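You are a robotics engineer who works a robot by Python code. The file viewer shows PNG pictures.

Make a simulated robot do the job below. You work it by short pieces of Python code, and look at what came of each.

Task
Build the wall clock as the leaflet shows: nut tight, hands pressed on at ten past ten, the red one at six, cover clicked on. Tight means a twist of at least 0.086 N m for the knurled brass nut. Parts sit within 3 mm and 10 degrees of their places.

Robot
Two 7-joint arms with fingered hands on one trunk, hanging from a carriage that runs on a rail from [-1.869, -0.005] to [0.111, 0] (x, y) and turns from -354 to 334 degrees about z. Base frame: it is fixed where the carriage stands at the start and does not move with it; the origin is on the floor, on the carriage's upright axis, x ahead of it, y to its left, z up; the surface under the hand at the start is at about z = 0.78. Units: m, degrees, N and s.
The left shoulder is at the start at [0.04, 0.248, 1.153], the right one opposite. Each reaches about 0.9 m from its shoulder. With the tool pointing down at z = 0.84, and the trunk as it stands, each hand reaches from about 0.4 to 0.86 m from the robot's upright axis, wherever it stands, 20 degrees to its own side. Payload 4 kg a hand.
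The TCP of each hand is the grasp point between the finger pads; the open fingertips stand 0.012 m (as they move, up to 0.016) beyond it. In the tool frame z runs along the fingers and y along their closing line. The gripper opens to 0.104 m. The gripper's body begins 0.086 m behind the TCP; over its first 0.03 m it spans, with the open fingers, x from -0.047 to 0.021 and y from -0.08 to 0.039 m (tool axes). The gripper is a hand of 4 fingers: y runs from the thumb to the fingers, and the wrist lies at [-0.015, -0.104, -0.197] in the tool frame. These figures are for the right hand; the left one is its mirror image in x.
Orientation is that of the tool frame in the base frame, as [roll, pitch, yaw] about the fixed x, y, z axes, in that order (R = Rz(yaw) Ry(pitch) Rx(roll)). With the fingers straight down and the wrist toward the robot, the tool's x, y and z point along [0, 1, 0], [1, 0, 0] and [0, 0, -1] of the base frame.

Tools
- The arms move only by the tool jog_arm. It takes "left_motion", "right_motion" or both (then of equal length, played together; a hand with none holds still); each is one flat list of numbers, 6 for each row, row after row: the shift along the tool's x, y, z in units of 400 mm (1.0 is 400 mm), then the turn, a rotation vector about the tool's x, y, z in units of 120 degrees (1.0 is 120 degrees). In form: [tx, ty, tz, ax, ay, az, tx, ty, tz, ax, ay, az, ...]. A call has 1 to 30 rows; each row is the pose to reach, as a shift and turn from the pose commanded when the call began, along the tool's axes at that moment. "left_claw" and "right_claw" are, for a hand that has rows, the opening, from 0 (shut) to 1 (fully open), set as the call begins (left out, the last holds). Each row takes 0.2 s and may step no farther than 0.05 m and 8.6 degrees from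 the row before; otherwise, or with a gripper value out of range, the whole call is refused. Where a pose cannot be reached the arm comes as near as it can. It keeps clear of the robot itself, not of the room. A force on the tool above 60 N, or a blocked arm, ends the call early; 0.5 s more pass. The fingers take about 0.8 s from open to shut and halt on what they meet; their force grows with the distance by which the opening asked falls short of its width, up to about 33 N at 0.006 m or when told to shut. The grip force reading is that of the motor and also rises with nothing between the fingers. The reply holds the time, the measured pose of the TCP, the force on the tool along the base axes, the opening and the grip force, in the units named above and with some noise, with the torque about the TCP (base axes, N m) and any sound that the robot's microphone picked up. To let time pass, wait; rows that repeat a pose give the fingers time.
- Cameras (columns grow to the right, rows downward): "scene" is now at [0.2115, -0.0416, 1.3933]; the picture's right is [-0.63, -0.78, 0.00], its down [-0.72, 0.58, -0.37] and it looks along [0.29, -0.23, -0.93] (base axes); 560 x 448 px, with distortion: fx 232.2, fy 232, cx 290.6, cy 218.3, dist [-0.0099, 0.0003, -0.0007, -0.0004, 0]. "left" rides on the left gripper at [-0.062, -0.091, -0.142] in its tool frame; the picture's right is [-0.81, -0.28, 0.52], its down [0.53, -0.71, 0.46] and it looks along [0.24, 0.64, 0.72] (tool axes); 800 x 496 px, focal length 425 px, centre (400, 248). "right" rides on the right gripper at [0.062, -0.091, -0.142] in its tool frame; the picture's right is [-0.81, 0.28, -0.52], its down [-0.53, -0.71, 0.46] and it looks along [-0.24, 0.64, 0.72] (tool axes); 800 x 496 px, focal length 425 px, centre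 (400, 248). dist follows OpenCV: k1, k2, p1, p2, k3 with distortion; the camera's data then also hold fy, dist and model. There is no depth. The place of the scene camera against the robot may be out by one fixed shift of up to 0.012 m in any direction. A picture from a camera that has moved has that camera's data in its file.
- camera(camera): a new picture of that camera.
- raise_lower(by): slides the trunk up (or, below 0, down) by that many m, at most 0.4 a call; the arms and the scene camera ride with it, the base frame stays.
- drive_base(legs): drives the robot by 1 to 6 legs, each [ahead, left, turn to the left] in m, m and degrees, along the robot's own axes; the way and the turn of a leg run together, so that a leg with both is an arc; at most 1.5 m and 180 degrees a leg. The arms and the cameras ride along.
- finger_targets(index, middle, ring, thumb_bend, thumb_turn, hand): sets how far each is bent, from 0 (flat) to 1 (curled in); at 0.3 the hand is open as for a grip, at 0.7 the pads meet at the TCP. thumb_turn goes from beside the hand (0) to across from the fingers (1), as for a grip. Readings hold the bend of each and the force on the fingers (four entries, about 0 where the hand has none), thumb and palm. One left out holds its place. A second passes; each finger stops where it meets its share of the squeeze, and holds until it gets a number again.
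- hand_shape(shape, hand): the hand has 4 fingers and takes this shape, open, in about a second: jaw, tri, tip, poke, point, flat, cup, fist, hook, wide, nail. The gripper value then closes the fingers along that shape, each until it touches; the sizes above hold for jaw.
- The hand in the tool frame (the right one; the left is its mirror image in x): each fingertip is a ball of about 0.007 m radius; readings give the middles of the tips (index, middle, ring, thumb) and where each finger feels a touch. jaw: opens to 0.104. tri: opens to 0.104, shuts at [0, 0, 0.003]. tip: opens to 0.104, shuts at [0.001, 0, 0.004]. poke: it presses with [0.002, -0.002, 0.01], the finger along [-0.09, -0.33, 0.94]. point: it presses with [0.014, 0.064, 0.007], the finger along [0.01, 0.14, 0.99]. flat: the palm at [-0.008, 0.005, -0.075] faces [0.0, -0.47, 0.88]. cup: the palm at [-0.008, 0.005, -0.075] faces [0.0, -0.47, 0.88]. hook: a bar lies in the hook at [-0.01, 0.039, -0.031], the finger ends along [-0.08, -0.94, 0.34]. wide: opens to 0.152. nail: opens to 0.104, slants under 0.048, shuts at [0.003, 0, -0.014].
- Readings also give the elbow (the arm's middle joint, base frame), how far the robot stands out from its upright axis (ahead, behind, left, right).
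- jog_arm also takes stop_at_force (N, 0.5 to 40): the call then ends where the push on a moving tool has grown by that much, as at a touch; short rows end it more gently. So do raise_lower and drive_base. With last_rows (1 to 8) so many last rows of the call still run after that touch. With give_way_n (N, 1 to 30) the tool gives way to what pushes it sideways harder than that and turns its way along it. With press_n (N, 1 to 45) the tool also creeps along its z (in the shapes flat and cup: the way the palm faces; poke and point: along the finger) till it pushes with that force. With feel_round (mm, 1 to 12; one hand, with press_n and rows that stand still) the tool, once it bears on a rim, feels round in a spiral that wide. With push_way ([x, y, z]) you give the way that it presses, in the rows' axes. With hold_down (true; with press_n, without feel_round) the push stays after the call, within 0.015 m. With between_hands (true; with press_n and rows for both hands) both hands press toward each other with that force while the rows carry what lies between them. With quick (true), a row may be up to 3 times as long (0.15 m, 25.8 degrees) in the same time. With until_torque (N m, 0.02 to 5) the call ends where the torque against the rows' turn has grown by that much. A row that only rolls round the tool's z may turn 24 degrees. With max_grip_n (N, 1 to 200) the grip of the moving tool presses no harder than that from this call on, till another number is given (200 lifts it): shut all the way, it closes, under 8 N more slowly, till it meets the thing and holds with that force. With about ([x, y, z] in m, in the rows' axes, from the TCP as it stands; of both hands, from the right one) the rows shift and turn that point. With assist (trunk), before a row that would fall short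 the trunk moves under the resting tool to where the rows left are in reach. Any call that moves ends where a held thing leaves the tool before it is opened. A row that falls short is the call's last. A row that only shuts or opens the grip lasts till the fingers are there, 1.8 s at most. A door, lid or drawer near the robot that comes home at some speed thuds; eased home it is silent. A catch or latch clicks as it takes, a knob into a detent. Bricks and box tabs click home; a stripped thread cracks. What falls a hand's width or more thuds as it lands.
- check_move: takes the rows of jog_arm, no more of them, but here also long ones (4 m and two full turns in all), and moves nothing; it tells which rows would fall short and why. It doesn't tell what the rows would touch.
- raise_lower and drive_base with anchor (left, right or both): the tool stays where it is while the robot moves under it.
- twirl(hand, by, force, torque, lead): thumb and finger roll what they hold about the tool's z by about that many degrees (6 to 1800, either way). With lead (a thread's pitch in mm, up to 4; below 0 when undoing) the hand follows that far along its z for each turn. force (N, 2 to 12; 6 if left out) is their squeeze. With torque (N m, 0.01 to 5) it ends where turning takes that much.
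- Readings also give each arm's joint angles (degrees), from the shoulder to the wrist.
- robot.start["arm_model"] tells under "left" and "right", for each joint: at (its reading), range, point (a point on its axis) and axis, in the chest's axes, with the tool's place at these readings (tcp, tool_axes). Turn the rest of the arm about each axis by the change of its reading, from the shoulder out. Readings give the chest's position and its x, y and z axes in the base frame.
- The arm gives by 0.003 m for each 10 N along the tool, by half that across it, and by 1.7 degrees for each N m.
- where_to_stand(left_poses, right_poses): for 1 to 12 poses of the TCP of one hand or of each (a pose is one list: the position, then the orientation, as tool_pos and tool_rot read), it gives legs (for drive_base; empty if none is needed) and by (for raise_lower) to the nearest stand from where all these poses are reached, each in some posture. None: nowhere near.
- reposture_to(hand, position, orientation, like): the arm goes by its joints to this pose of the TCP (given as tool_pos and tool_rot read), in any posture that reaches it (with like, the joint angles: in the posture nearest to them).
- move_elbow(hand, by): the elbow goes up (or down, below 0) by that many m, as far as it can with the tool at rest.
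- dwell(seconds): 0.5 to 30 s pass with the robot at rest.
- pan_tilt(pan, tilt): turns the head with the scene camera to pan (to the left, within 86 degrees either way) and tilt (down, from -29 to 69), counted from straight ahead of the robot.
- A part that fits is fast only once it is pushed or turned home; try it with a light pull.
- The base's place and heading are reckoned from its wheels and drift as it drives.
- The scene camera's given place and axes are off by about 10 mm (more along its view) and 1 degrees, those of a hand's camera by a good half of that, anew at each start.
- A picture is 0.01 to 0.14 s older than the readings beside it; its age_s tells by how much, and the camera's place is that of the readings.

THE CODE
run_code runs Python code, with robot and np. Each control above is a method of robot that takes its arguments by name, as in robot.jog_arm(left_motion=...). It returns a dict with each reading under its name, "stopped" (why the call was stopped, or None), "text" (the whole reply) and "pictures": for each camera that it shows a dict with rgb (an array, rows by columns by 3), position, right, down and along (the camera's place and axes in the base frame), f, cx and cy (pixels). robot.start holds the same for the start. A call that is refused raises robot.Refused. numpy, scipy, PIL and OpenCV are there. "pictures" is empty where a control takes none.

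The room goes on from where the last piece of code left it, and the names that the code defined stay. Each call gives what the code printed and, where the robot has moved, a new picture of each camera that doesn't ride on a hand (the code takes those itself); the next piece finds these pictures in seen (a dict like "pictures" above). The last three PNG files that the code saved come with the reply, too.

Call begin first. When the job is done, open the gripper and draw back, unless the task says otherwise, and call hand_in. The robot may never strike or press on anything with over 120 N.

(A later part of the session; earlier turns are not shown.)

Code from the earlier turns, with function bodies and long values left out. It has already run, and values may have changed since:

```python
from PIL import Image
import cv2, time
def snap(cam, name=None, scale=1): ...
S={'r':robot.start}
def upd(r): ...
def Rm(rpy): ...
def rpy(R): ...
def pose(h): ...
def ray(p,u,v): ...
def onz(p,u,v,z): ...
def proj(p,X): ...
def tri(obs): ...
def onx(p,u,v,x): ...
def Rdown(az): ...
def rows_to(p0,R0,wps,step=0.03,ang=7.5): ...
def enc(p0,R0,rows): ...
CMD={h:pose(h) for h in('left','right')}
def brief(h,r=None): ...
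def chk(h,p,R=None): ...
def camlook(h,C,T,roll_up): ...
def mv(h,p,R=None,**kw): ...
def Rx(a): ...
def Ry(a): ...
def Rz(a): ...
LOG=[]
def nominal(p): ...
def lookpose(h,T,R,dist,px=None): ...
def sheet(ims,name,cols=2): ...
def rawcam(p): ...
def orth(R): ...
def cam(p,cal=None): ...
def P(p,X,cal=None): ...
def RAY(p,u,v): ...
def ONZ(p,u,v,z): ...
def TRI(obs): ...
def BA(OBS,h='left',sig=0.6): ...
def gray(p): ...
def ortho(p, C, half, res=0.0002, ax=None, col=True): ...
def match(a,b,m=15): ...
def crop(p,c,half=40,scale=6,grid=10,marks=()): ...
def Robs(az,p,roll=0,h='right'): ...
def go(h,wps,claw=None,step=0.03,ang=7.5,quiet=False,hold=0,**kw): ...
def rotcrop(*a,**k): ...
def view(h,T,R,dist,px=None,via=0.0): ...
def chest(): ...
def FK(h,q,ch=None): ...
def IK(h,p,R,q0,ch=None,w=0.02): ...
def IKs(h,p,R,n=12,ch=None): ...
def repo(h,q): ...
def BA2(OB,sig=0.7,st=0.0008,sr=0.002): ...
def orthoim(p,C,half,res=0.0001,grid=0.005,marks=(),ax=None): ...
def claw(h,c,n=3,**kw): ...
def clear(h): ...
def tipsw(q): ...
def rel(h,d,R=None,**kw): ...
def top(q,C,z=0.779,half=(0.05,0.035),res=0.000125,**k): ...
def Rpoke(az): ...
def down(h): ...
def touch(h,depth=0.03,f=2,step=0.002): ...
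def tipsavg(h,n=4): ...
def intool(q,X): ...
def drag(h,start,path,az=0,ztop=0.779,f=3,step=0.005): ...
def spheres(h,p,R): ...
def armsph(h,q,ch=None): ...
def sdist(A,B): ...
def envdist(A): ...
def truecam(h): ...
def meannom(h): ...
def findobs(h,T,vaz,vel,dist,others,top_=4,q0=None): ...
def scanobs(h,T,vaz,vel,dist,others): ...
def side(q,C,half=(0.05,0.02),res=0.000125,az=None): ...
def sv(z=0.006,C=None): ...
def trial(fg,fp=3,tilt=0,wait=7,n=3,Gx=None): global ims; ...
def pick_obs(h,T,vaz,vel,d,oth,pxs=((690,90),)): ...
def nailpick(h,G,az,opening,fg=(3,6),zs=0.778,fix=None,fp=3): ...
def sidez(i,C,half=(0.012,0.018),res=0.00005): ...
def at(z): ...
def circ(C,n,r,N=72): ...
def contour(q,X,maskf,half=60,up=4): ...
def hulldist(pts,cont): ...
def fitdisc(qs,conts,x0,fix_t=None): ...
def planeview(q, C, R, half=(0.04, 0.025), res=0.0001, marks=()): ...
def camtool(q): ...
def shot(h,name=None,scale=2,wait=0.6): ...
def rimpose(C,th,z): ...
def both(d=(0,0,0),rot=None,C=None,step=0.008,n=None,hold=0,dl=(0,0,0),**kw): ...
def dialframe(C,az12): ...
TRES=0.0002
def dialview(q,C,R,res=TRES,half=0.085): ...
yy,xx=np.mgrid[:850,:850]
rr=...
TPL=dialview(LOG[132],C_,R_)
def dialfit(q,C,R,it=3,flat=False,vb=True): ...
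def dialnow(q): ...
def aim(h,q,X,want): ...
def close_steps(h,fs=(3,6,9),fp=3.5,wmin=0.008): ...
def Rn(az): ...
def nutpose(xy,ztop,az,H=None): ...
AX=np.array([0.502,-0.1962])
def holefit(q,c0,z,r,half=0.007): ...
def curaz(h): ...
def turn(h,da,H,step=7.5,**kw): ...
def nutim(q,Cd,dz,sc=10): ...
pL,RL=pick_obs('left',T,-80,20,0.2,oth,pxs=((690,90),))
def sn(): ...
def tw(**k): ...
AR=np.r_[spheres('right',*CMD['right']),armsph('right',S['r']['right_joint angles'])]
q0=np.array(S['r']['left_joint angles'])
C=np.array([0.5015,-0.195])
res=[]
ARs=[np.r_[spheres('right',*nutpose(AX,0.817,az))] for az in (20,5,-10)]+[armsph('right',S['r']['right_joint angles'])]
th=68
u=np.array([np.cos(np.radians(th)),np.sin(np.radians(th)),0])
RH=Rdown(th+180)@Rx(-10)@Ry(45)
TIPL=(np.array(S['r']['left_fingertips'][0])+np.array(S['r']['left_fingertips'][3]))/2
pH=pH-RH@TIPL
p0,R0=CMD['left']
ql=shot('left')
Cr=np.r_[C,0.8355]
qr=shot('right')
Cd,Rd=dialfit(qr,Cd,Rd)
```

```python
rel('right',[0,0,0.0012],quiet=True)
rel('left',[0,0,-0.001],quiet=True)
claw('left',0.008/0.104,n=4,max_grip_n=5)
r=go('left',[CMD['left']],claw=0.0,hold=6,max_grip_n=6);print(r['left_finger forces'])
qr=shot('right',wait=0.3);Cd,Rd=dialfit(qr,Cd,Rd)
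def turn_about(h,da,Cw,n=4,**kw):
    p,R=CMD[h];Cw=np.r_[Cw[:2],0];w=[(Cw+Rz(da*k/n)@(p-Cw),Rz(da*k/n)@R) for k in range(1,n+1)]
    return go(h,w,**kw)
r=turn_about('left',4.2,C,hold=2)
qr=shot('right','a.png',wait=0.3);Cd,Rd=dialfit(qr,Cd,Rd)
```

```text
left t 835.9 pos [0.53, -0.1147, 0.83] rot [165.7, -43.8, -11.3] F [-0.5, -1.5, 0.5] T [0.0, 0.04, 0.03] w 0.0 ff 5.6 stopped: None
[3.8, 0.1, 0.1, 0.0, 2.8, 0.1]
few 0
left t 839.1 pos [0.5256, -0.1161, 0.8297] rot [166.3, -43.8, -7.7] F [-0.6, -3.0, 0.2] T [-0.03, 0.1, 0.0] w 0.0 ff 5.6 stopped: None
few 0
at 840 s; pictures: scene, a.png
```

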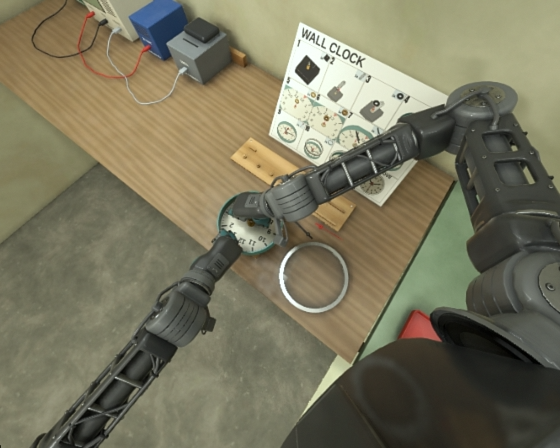

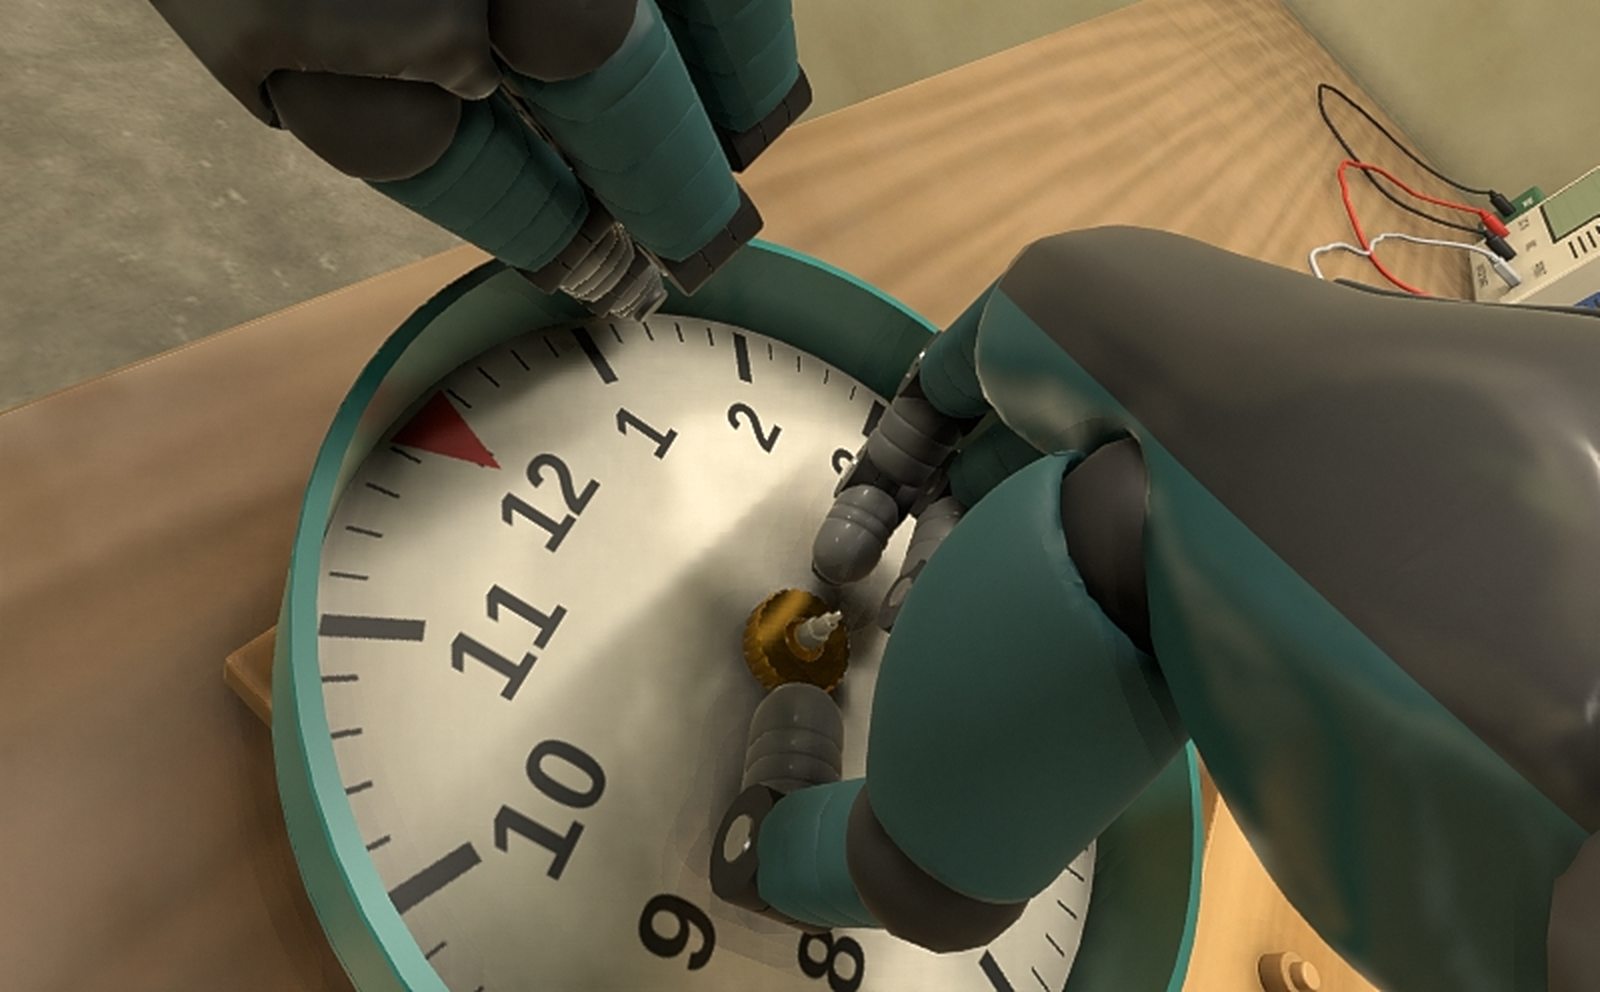

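```python
def dialfind(q,C0=None,vb=True):
    C0=np.array([0.502,-0.1955,0.8095]) if C0 is None else np.array(C0)
    best=[]
    for a in range(-180,180,3):
        Cc,Rc=dialframe(C0,a);V=dialview(q,Cc,Rc)
        v=cv2.GaussianBlur(np.float32(V),(0,0),4)-cv2.GaussianBlur(np.float32(V),(0,0),25)
        best.append(((v*TPB).sum(),a))
    a=max(best)[1];return dialfit(q,*dialframe(C0,a),vb=vb)
import cv2
print(TPL.shape,TPL.dtype,dialview(qr,Cd,Rd).shape)
TPB=cv2.GaussianBlur(np.float32(TPL),(0,0),4)-cv2.GaussianBlur(np.float32(TPL),(0,0),25)
yy,xx=np.mgrid[:TPL.shape[0],:TPL.shape[1]];rr=np.hypot(xx*TRES-0.085,yy*TRES-0.085);TPB=TPB*((rr>0.038)&(rr<0.066))
for q in LOG[-2:]: Cd,Rd=dialfind(q)
Image.fromarray(LOG[-2]['rgb']).save('a.png')
print(S['r']['left_fingertips'],S['r']['left_finger forces'])
```

```text
(850, 850, 3) uint8 (850, 850, 3)
Traceback (most recent call last):
  File "code126", line 12, in <module>
    yy,xx=np.mgrid[:TPL.shape[0],:TPL.shape[1]];rr=np.hypot(xx*TRES-0.085,yy*TRES-0.085);TPB=TPB*((rr>0.038)&(rr<0.066))
                                                                                             ~~~^^~~~~~~~~~~~~~~~~~~~~~~
ValueError: operands could not be broadcast together with shapes (850,850,3) (850,850)
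at 840 s; pictures: none, as the robot has not moved
```

```python
TPB=TPB*((rr>0.038)&(rr<0.066))[:,:,None]
for q in LOG[-2:]: Cd,Rd=dialfind(q)
Image.fromarray(LOG[-2]['rgb']).save('a.png')
print(S['r']['left_fingertips'],S['r']['left_finger forces'])
```

```text
few 0
dial [ 0.5023 -0.1953  0.8112] 12 at az 107.1 normal [-0.39  0.37] n 6 rms 0.02
[[-0.002, 0.0041, 0.0039], [0.0077, -0.0033, -0.0545], [0.0247, -0.0063, -0.0623], [0.0014, -0.0052, 0.0027]] [0.0, 0.0, 0.0, 0.0, 0.0, 0.1]
at 840 s; pictures: a.png
```

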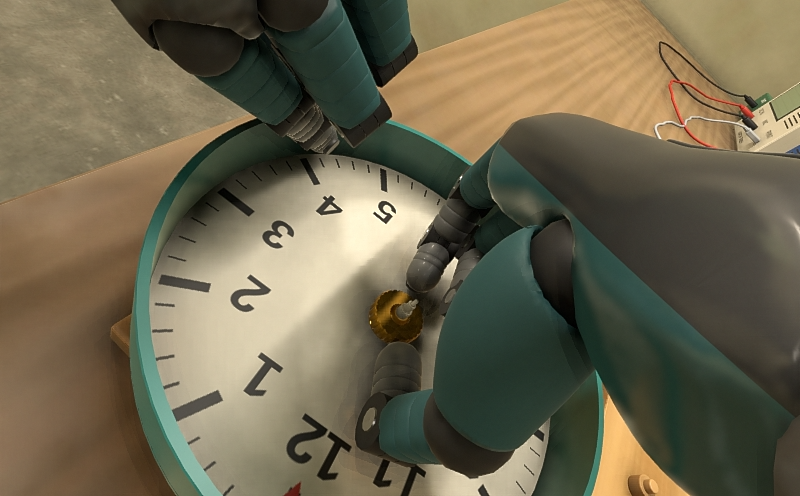

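```python
qr=shot('right',wait=0.2);Cd,Rd=dialfit(qr,Cd,Rd)
ql=shot('left','a.png',wait=0.5)
qr=shot('right',wait=0.2);Cd,Rd=dialfit(qr,Cd,Rd)
print(S['r']['text'])
crop(qr,(320,130),(70,60),7).save('b.png')
```

```text
few 0
few 0
t: 847.0
left_tool_pos: [0.5248, -0.1151, 0.8292]
left_tool_rot: [166.0, -43.8, -7.4]
left_contact_force: [1.8, -0.7, -0.7]
left_mean force: [0.12, -0.22, 0.11]
left_ft_torque: [0.01, -0.02, 0.08]
left_grip_width: 0.0
left_finger_force: 5.9
left_shape: tip
left_bend: [0.71, 0.99, 1.0, 0.7, 1.0]
left_finger forces: [3.6, 0.1, 0.0, 0.1, 3.2, 0.1]
left_fingertips: [[-0.0013, -0.0007, 0.0027], [0.0085, -0.0021, -0.0559], [0.0249, -0.0052, -0.0641], [0.0024, -0.0059, 0.0041]]
left_touch: [[-0.0017, -0.0018, 0.0026], -, -, [0.0038, -0.0037, 0.004]]
left_joint angles: [46.1, 46.6, -77.8, 127.7, 18.2, -36.0, -9.8]
left_elbow: [0.424, 0.3987, 0.9707]
right_tool_pos: [0.5033, -0.1978, 0.8075]
right_tool_rot: [177.9, 0.0, 109.5]
right_contact_force: [-0.2, 0.1, 0.9]
right_mean force: [0.19, 0.11, -0.14]
right_ft_torque: [0.01, 0.0, -0.01]
right_grip_width: 0.0251
right_finger_force: 0.1
right_shape: nail
right_bend: [0.71, 0.93, 0.95, 0.5, 1.0]
right_finger forces: [0.0, 0.1, 0.0, 0.0, 0.0, 0.0]
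right_fingertips: [[0.0024, 0.0203, -0.0133], [-0.009, -0.0042, -0.047], [-0.0244, -0.0071, -0.0552], [0.0017, -0.0216, -0.015]]
right_joint angles: [75.3, 55.0, -98.6, 128.4, 37.9, -53.3, 56.5]
right_elbow: [0.2196, -0.5416, 1.077]
trunk travel left (down, up): [-0.257, 0.506]
robot x, y, heading: [0.0979, 0.0018, -13.4]
stands out: [0.493, 0.094, 0.534, 0.566]
chest position: [0.099, -0.0007, 1.1366]
chest axes: [[0.9723, -0.2338, 0.0001], [0.2338, 0.9723, -0.0004], [0.0, 0.0004, 1.0]]
head pan, tilt: [-39.0, 68.5]
at 847 s; pictures: scene, a.png, b.png
```

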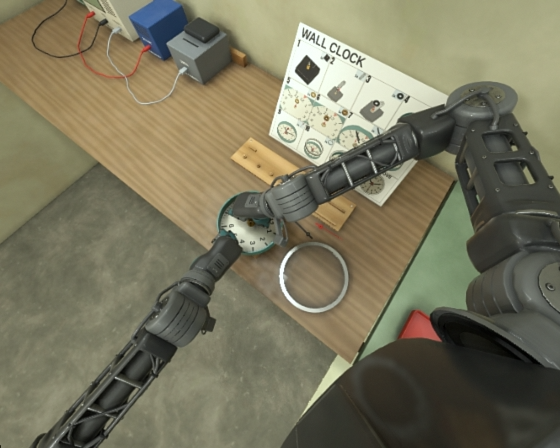

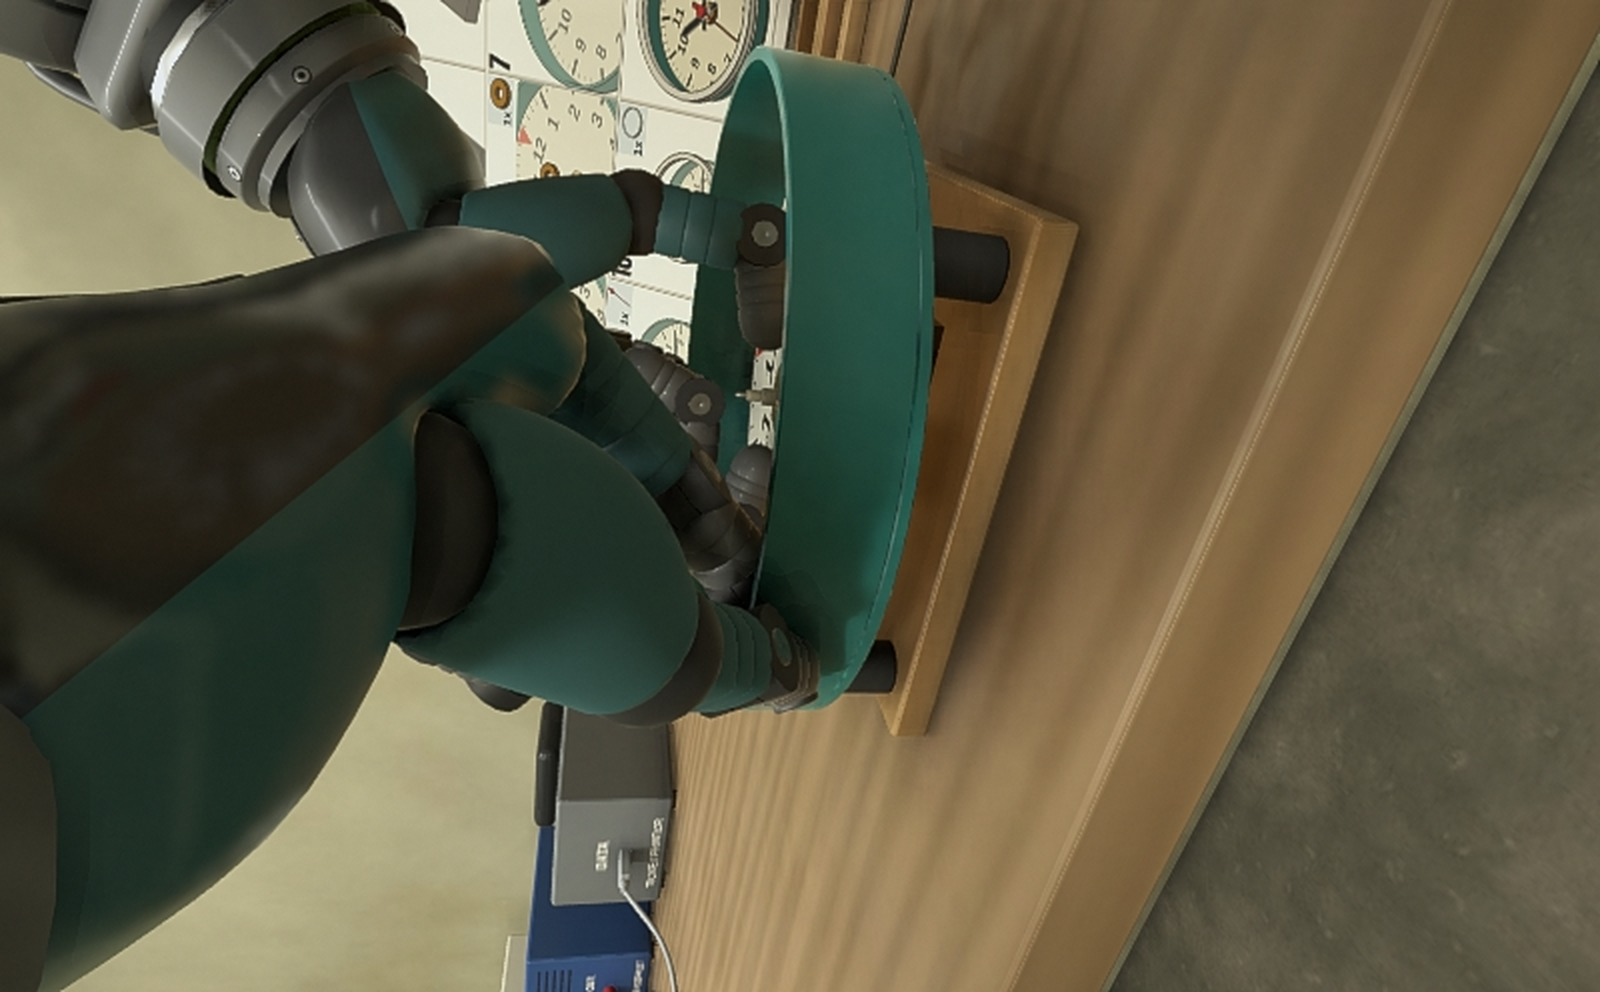

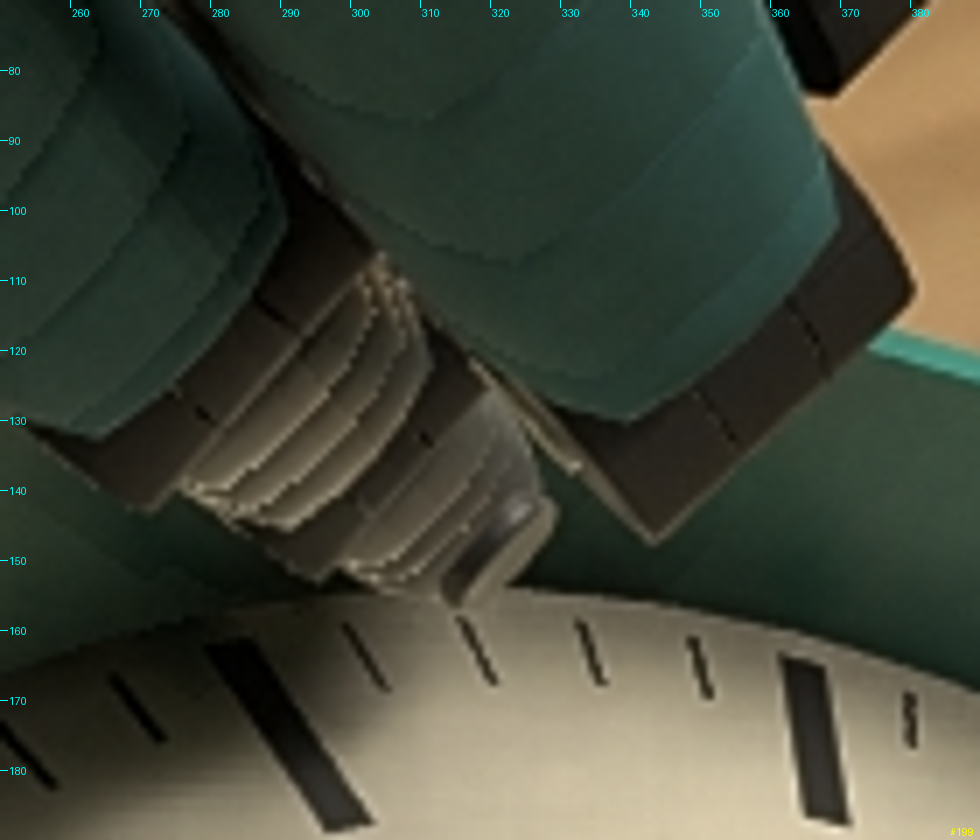

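```python
claw('left',0.024/0.104,n=5,max_grip_n=10)
print(S['r']['left_fingertips'],S['r']['left_finger forces']);brief('left')
q1=shot('right',wait=0.5);q2=shot('right','a.png',wait=1.0)
ql=shot('left','b.png')
def dialfind(q,C0=None,vb=True):
    C0=np.array([0.502,-0.1955,0.8105]) if C0 is None else np.array(C0)
    V=np.float32(dialview(q,*dialframe(C0,-90))).mean(2);V=cv2.resize(V,None,fx=.25,fy=.25,interpolation=cv2.INTER_AREA)
    Tm=cv2.resize(np.float32(TPL).mean(2),None,fx=.25,fy=.25,interpolation=cv2.INTER_AREA)
    f=lambda a:np.clip((cv2.GaussianBlur(a,(0,0),1.2)-cv2.GaussianBlur(a,(0,0),6))/(cv2.GaussianBlur(a,(0,0),6)+20),-.4,.2)
    V,Tm=f(V),f(Tm);n=V.shape[0];y,x=np.mgrid[:n,:n];r_=np.hypot(x-n/2+.5,y-n/2+.5)*TRES*4;Tm*=(r_>0.038)&(r_<0.066)
    sc=sorted([((cv2.warpAffine(Tm,cv2.getRotationMatrix2D((n/2-.5,n/2-.5),a,1),(n,n))*V).sum(),a) for a in range(0,360,2)])[::-1]
    if vb:print([(round(s),a-90) for s,a in sc[:5]])
    return dialfit(q,*dialframe(C0,sc[0][1]-90),vb=vb)
for q in (q1,q2): Cd,Rd=dialfind(q)
```

```text
[[0.0, 0.0178, 0.0038], [0.0095, -0.003, -0.0461], [0.0247, -0.0068, -0.0564], [0.0008, -0.0203, 0.0023]] [0.0, 0.0, 0.1, 0.1, 0.1, 0.1]
left t 852.6 pos [0.5242, -0.1142, 0.8291] rot [166.3, -43.8, -7.8] F [-0.7, 0.4, 0.7] T [0.0, -0.02, 0.0] w 0.0229 ff 0.1 stopped: None
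[(89, 102), (62, 104), (41, 100), (35, 132), (35, -78)]
dial [ 0.5016 -0.195   0.8112] 12 at az 102.4 normal [-0.45  0.16] n 6 rms 0.03
[(89, 102), (62, 104), (41, 100), (36, 132), (35, -78)]
dial [ 0.5016 -0.195   0.8112] 12 at az 102.4 normal [-0.44  0.16] n 6 rms 0.03
at 855 s; pictures: scene, a.png, b.png
```

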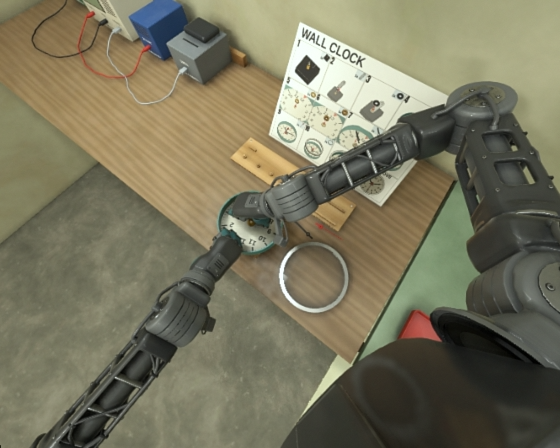

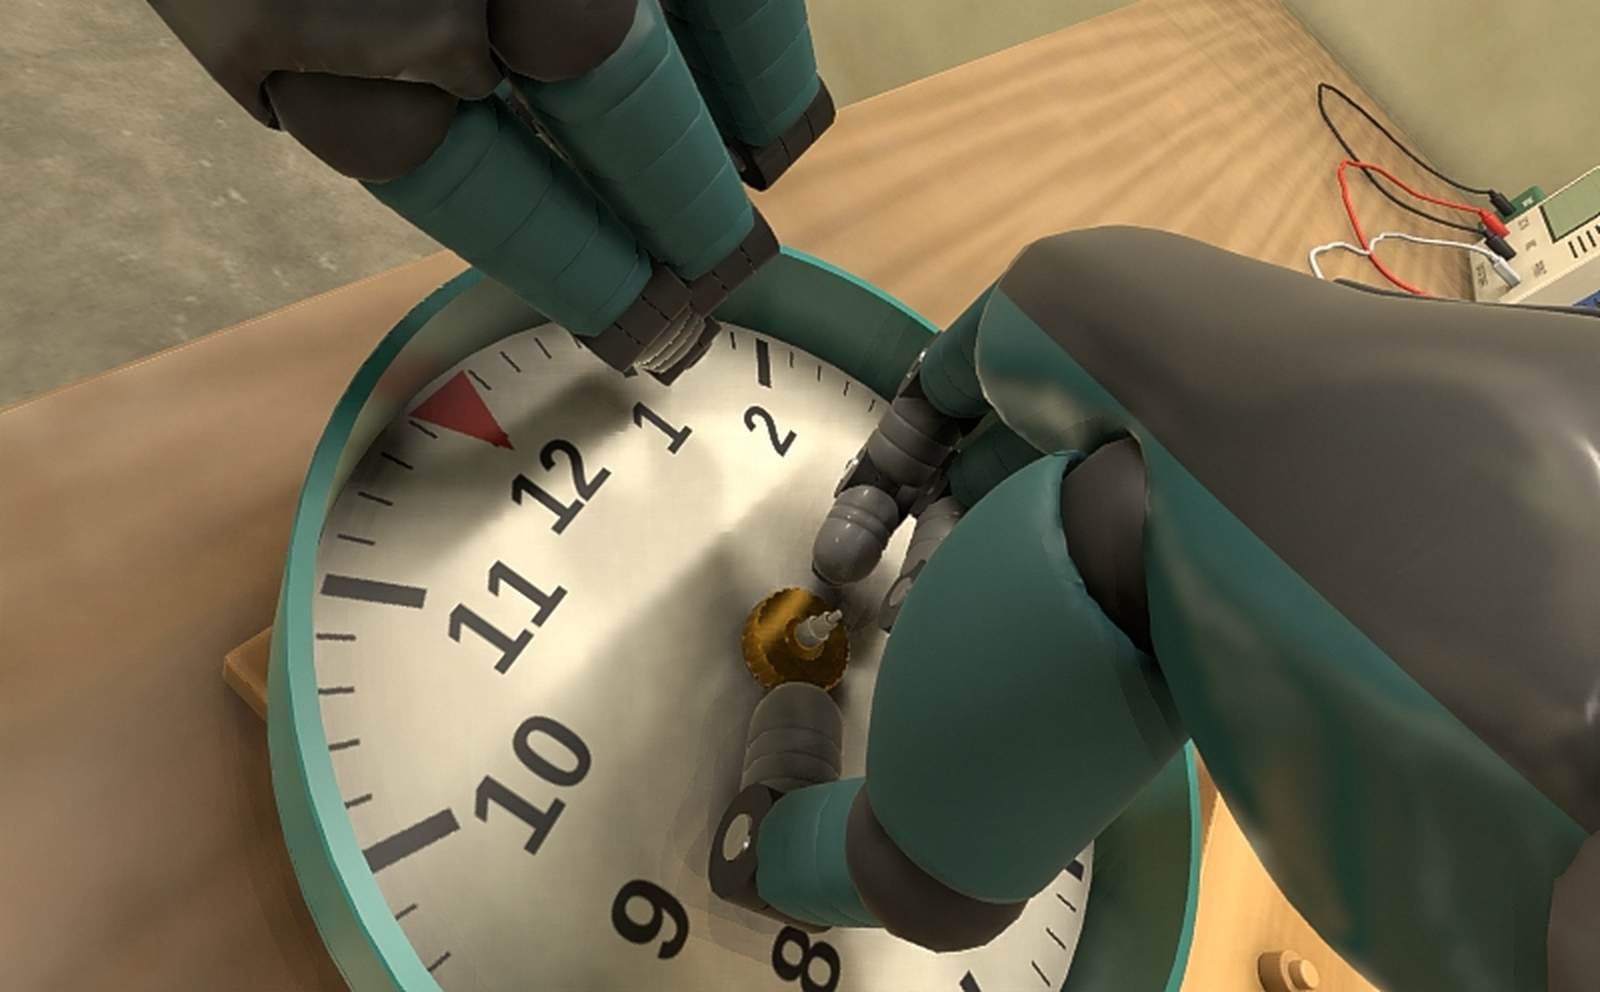

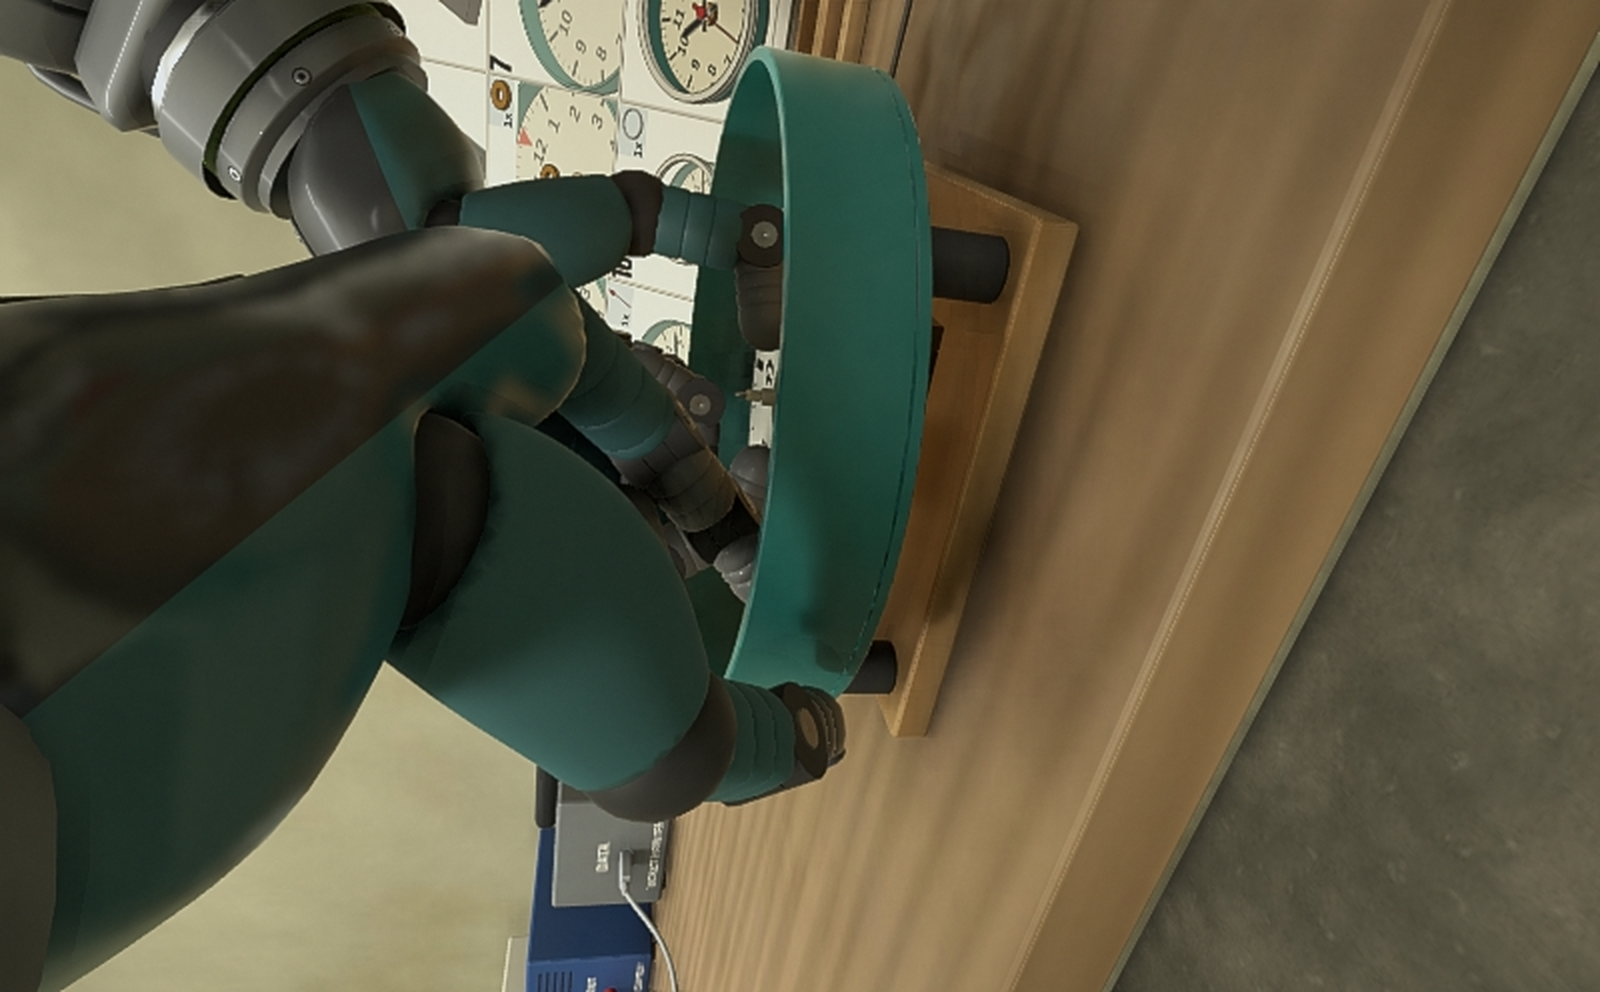

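```python
rel('left',[0,0,0.028],step=0.006,quiet=True)
p0,R0=CMD['left']
go('left',[(p0+0.04*u+[0.02,0,0.01],R0),(pL+[0.03,0.03,0.03],RL),(pL,RL)],step=0.02)
rel('right',[0,0,0.035],step=0.01,quiet=True)
upd(robot.hand_shape(shape='tip',hand='right'))
claw('right',0.06/0.104,n=4)
print(S['r']['right_fingertips'])
tp=np.array(S['r']['right_fingertips']);MID=(tp[0]+tp[3])/2
R=Rdown(-15)
mv('right',np.r_[AX,0.8105+0.007+0.012]-R@MID,R,step=0.01)
qr=shot('right','a.png',wait=0.3);Cd,Rd=dialfind(qr)
ql=shot('left','b.png')
```

```text
left t 858.9 pos [0.6148, -0.1066, 0.8439] rot [143.9, -14.3, 30.7] F [-0.3, 0.3, -0.3] T [0.02, -0.01, 0.03] w 0.0229 ff 0.1 stopped: None
[[0.0003, 0.037, 0.0039], [-0.009, -0.0042, -0.047], [-0.0244, -0.0071, -0.0552], [0.0004, -0.0368, 0.0029]]
right t 864.3 pos [0.5012, -0.1961, 0.8332] rot [-179.9, 0.1, 75.1] F [0.8, 0.2, 0.0] T [-0.03, -0.04, 0.02] w 0.0603 ff 0.1 stopped: None
[(39, 104), (38, 106), (36, 134), (30, -52), (29, -82)]
dial [ 0.4995 -0.1944  0.8111] 12 at az 102.5 normal [-0.36 -0.01] n 6 rms 0.02
at 865 s; pictures: scene, a.png, b.png
```

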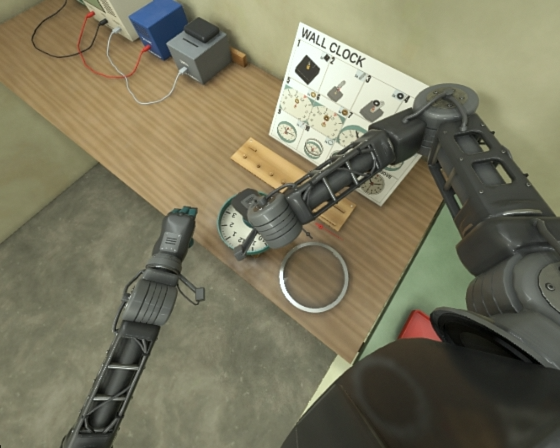

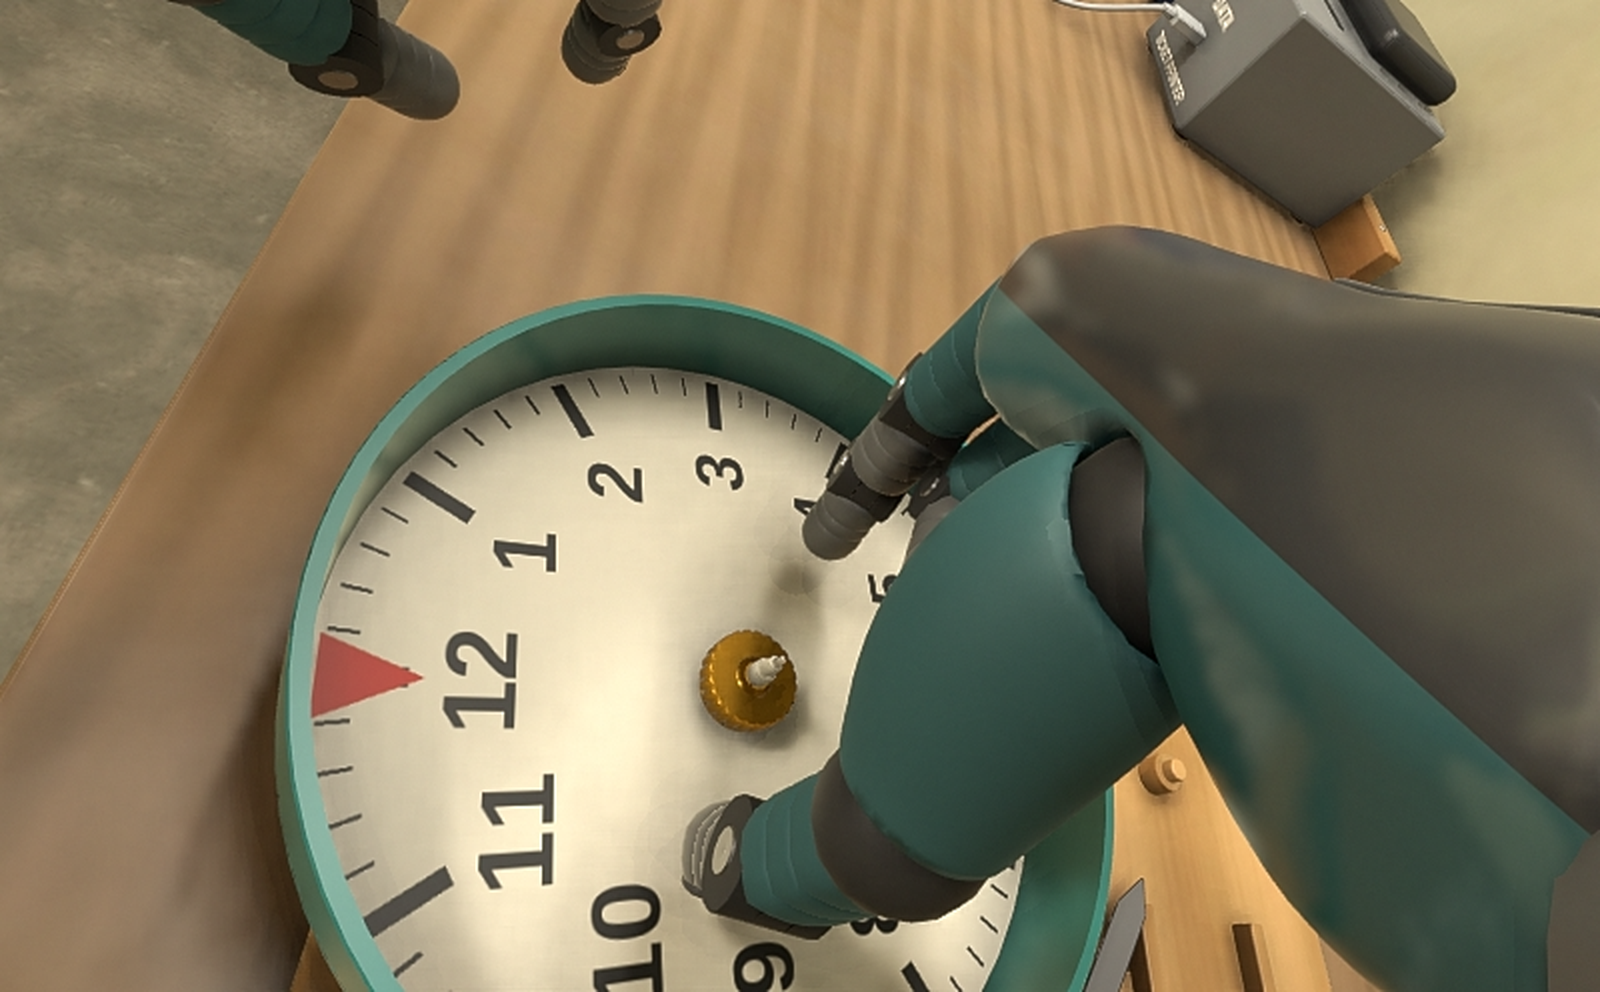

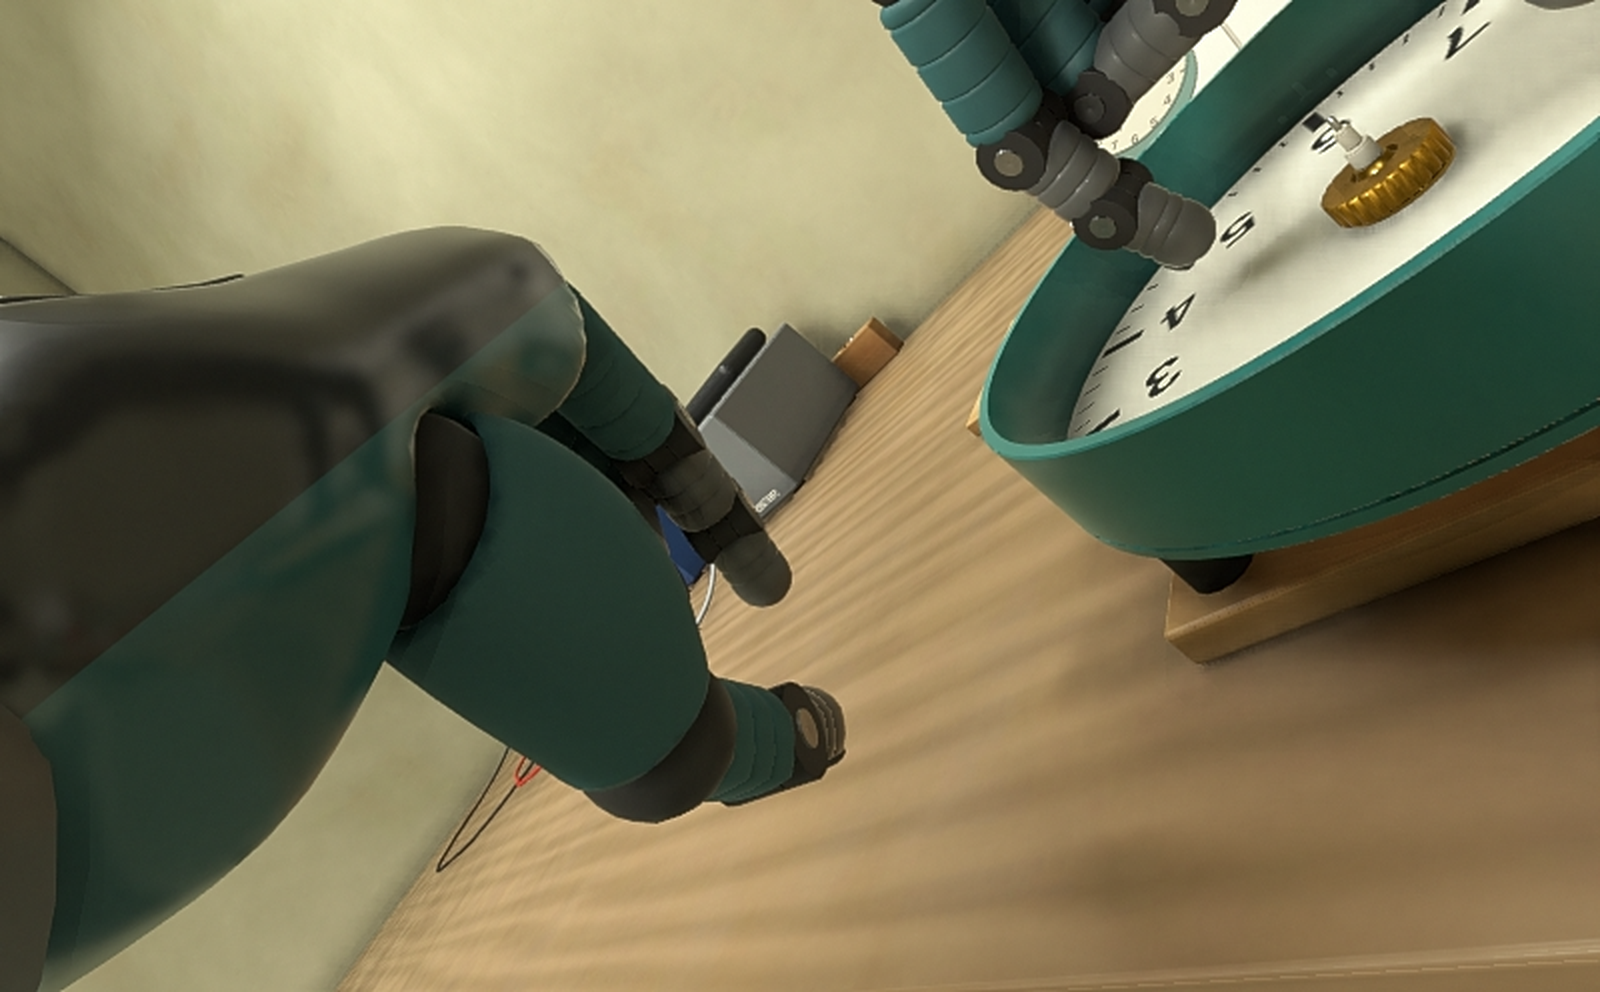

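```python
R=Rdown(-15)@Rx(-0.8)
mv('right',np.r_[0.5022,-0.1965,0.8105+0.007+0.005]-R@MID,R,step=0.005,quiet=True)
touch('right',0.009,f=2.5,step=0.0015)
r=go('right',[CMD['right']],hold=3,press_n=2.5,push_way=down('right'));print(r['right_finger forces'])
r=turn('right',84,MID,step=5,press_n=2.5,push_way=down('right'),hold=2);print(r['right_finger forces'])
qr=shot('right','a.png',wait=0.3);Cd,Rd=dialfind(qr)
```

```text
!! ["stopped in row 5 (right hand): the force on the tool changed by as much as was asked; the commanded pose now lies on the row's line, as far along as the tool got"]
right t 867.7 pos [0.502, -0.1963, 0.8244] rot [179.4, 0.1, 75.2] F [0.8, -0.6, 1.7] T [0.02, 0.05, 0.0] w 0.0603 ff 0.1 stopped: True
right t 868.8 pos [0.5022, -0.1964, 0.8243] rot [179.4, 0.0, 75.2] F [0.5, 0.2, 2.8] T [0.03, 0.06, 0.01] w 0.0603 ff 0.1 stopped: None
[0.0, 0.0, 0.1, 0.0, 0.1, 0.0]
right t 872.8 pos [0.5028, -0.1956, 0.8236] rot [179.6, 0.0, 159.3] F [-0.2, 0.3, 4.7] T [0.01, -0.01, -0.02] w 0.0603 ff 0.0 stopped: None
[0.0, 0.1, 0.1, 0.0, 0.0, 0.0]
[(69, 140), (41, 138), (39, 142), (29, -40), (20, 112)]
dial [ 0.5015 -0.1949  0.8098] 12 at az 139.7 normal [-0.38 -0.36] n 6 rms 0.03
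at 874 s; pictures: scene, a.png
```

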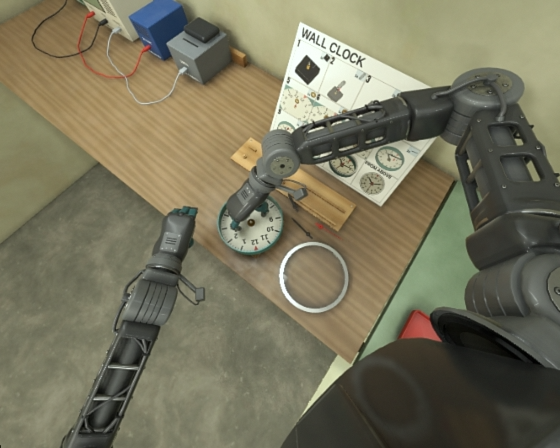

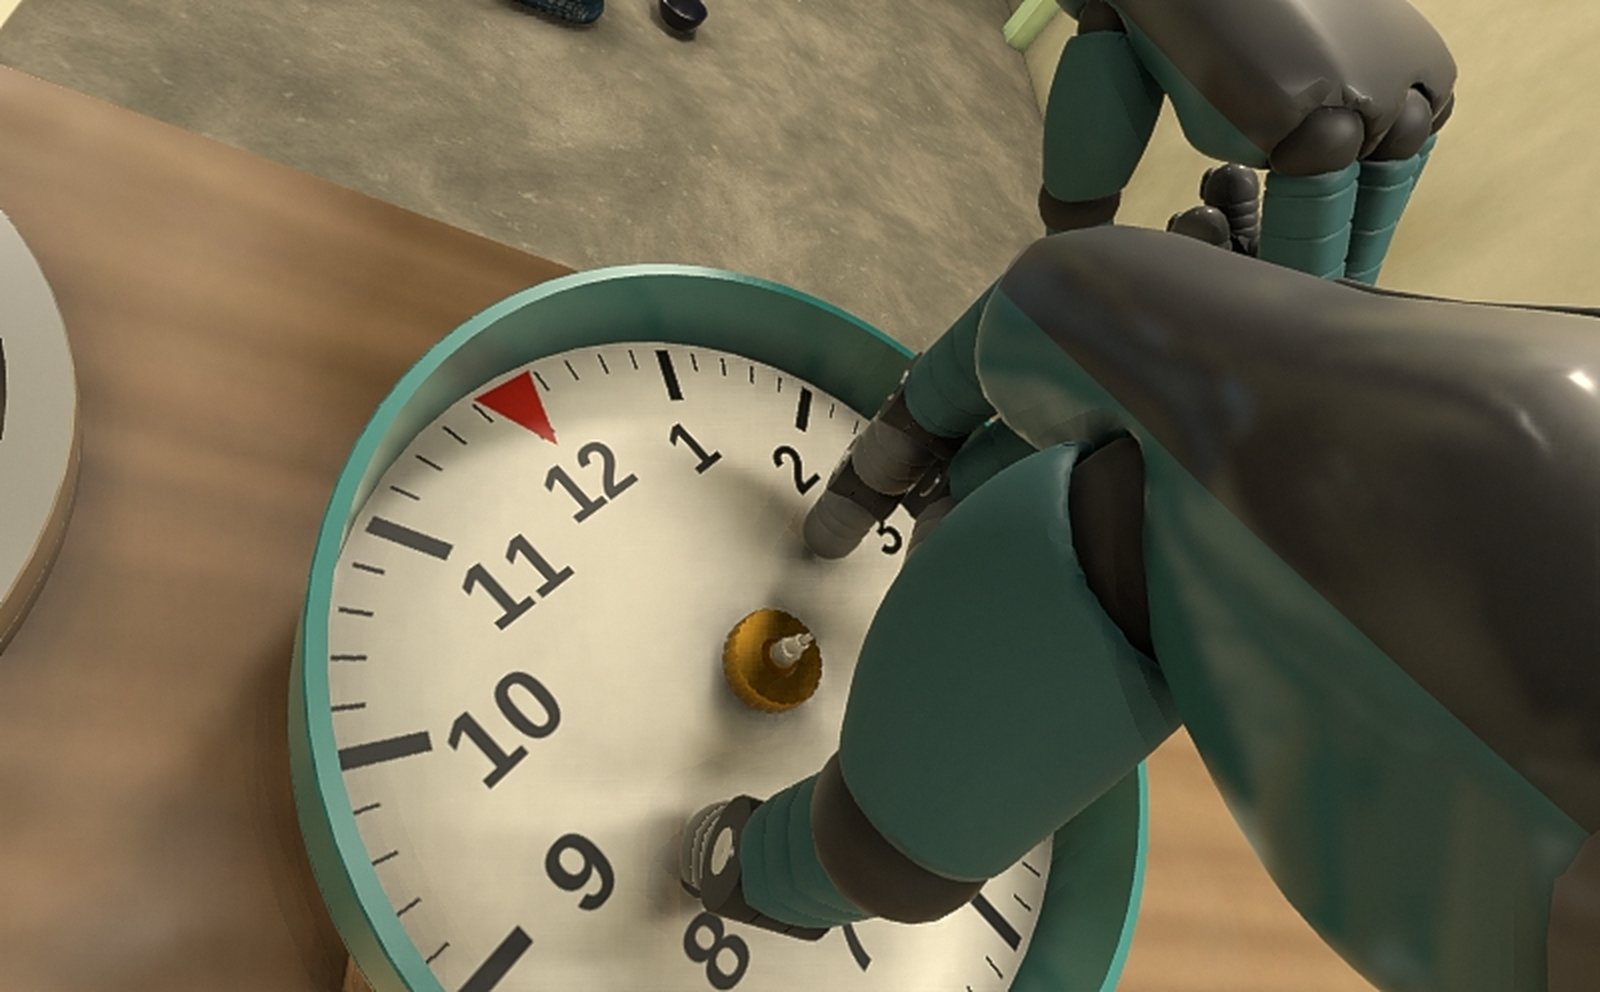

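```python
rel('right',[0,0,0.008],step=0.004,quiet=True)
claw('right',0.088/0.104,n=3)
tp=np.array(S['r']['right_fingertips']);MID=(tp[0]+tp[3])/2;print(tp)
def dstroke(da,az0=-15,f=3):
    R=Rdown(az0)@Rx(-0.9);p,R0=CMD['right'];a0=curaz('right')
    turn('right',az0-a0,MID,quiet=True)
    mv('right',np.r_[0.5022,-0.1965,0.8105+0.007+0.008]-R@MID,R,step=0.005,quiet=True)
    touch('right',0.012,f=2.5,step=0.0015)
    r=go('right',[CMD['right']],hold=2,press_n=f,push_way=down('right'),quiet=True);print(r['right_finger forces'])
    r=turn('right',da,MID,step=5,press_n=f,push_way=down('right'),hold=2);print(r['right_finger forces'])
    rel('right',[0,0,0.008],step=0.003,quiet=True)
    qr=shot('right','a.png',wait=0.3);return dialfind(qr)
Cd,Rd=dstroke(84)
```

```text
[[ 0.0001  0.0511  0.0034]
 [-0.009  -0.0042 -0.047 ]
 [-0.0244 -0.0071 -0.0552]
 [-0.0001 -0.0519  0.0025]]
  !! ["stopped in row 6 (right hand): the force on the tool changed by as much as was asked; the commanded pose now lies on the row's line, as far along as the tool got"]
right t 884.2 pos [0.5024, -0.197, 0.8236] rot [179.1, -0.2, 75.0] F [0.2, 0.3, 2.0] T [0.01, 0.04, -0.03] w 0.0881 ff 0.0 stopped: True
[0.0, 0.0, 0.0, 0.0, 0.0, 0.0]
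right t 889.6 pos [0.5011, -0.1958, 0.8218] rot [179.5, -0.3, 158.9] F [-0.1, -0.8, 2.0] T [-0.04, 0.01, 0.0] w 0.088 ff 0.0 stopped: None
[0.1, 0.1, 0.0, 0.1, 0.0, 0.0]
[(88, 152), (53, 150), (47, 154), (36, -28), (30, -26)]
dial [ 0.5017 -0.1949  0.8109] 12 at az 152.3 normal [-0.22 -0.27] n 5 rms 0.01
at 891 s; pictures: scene, a.png
```

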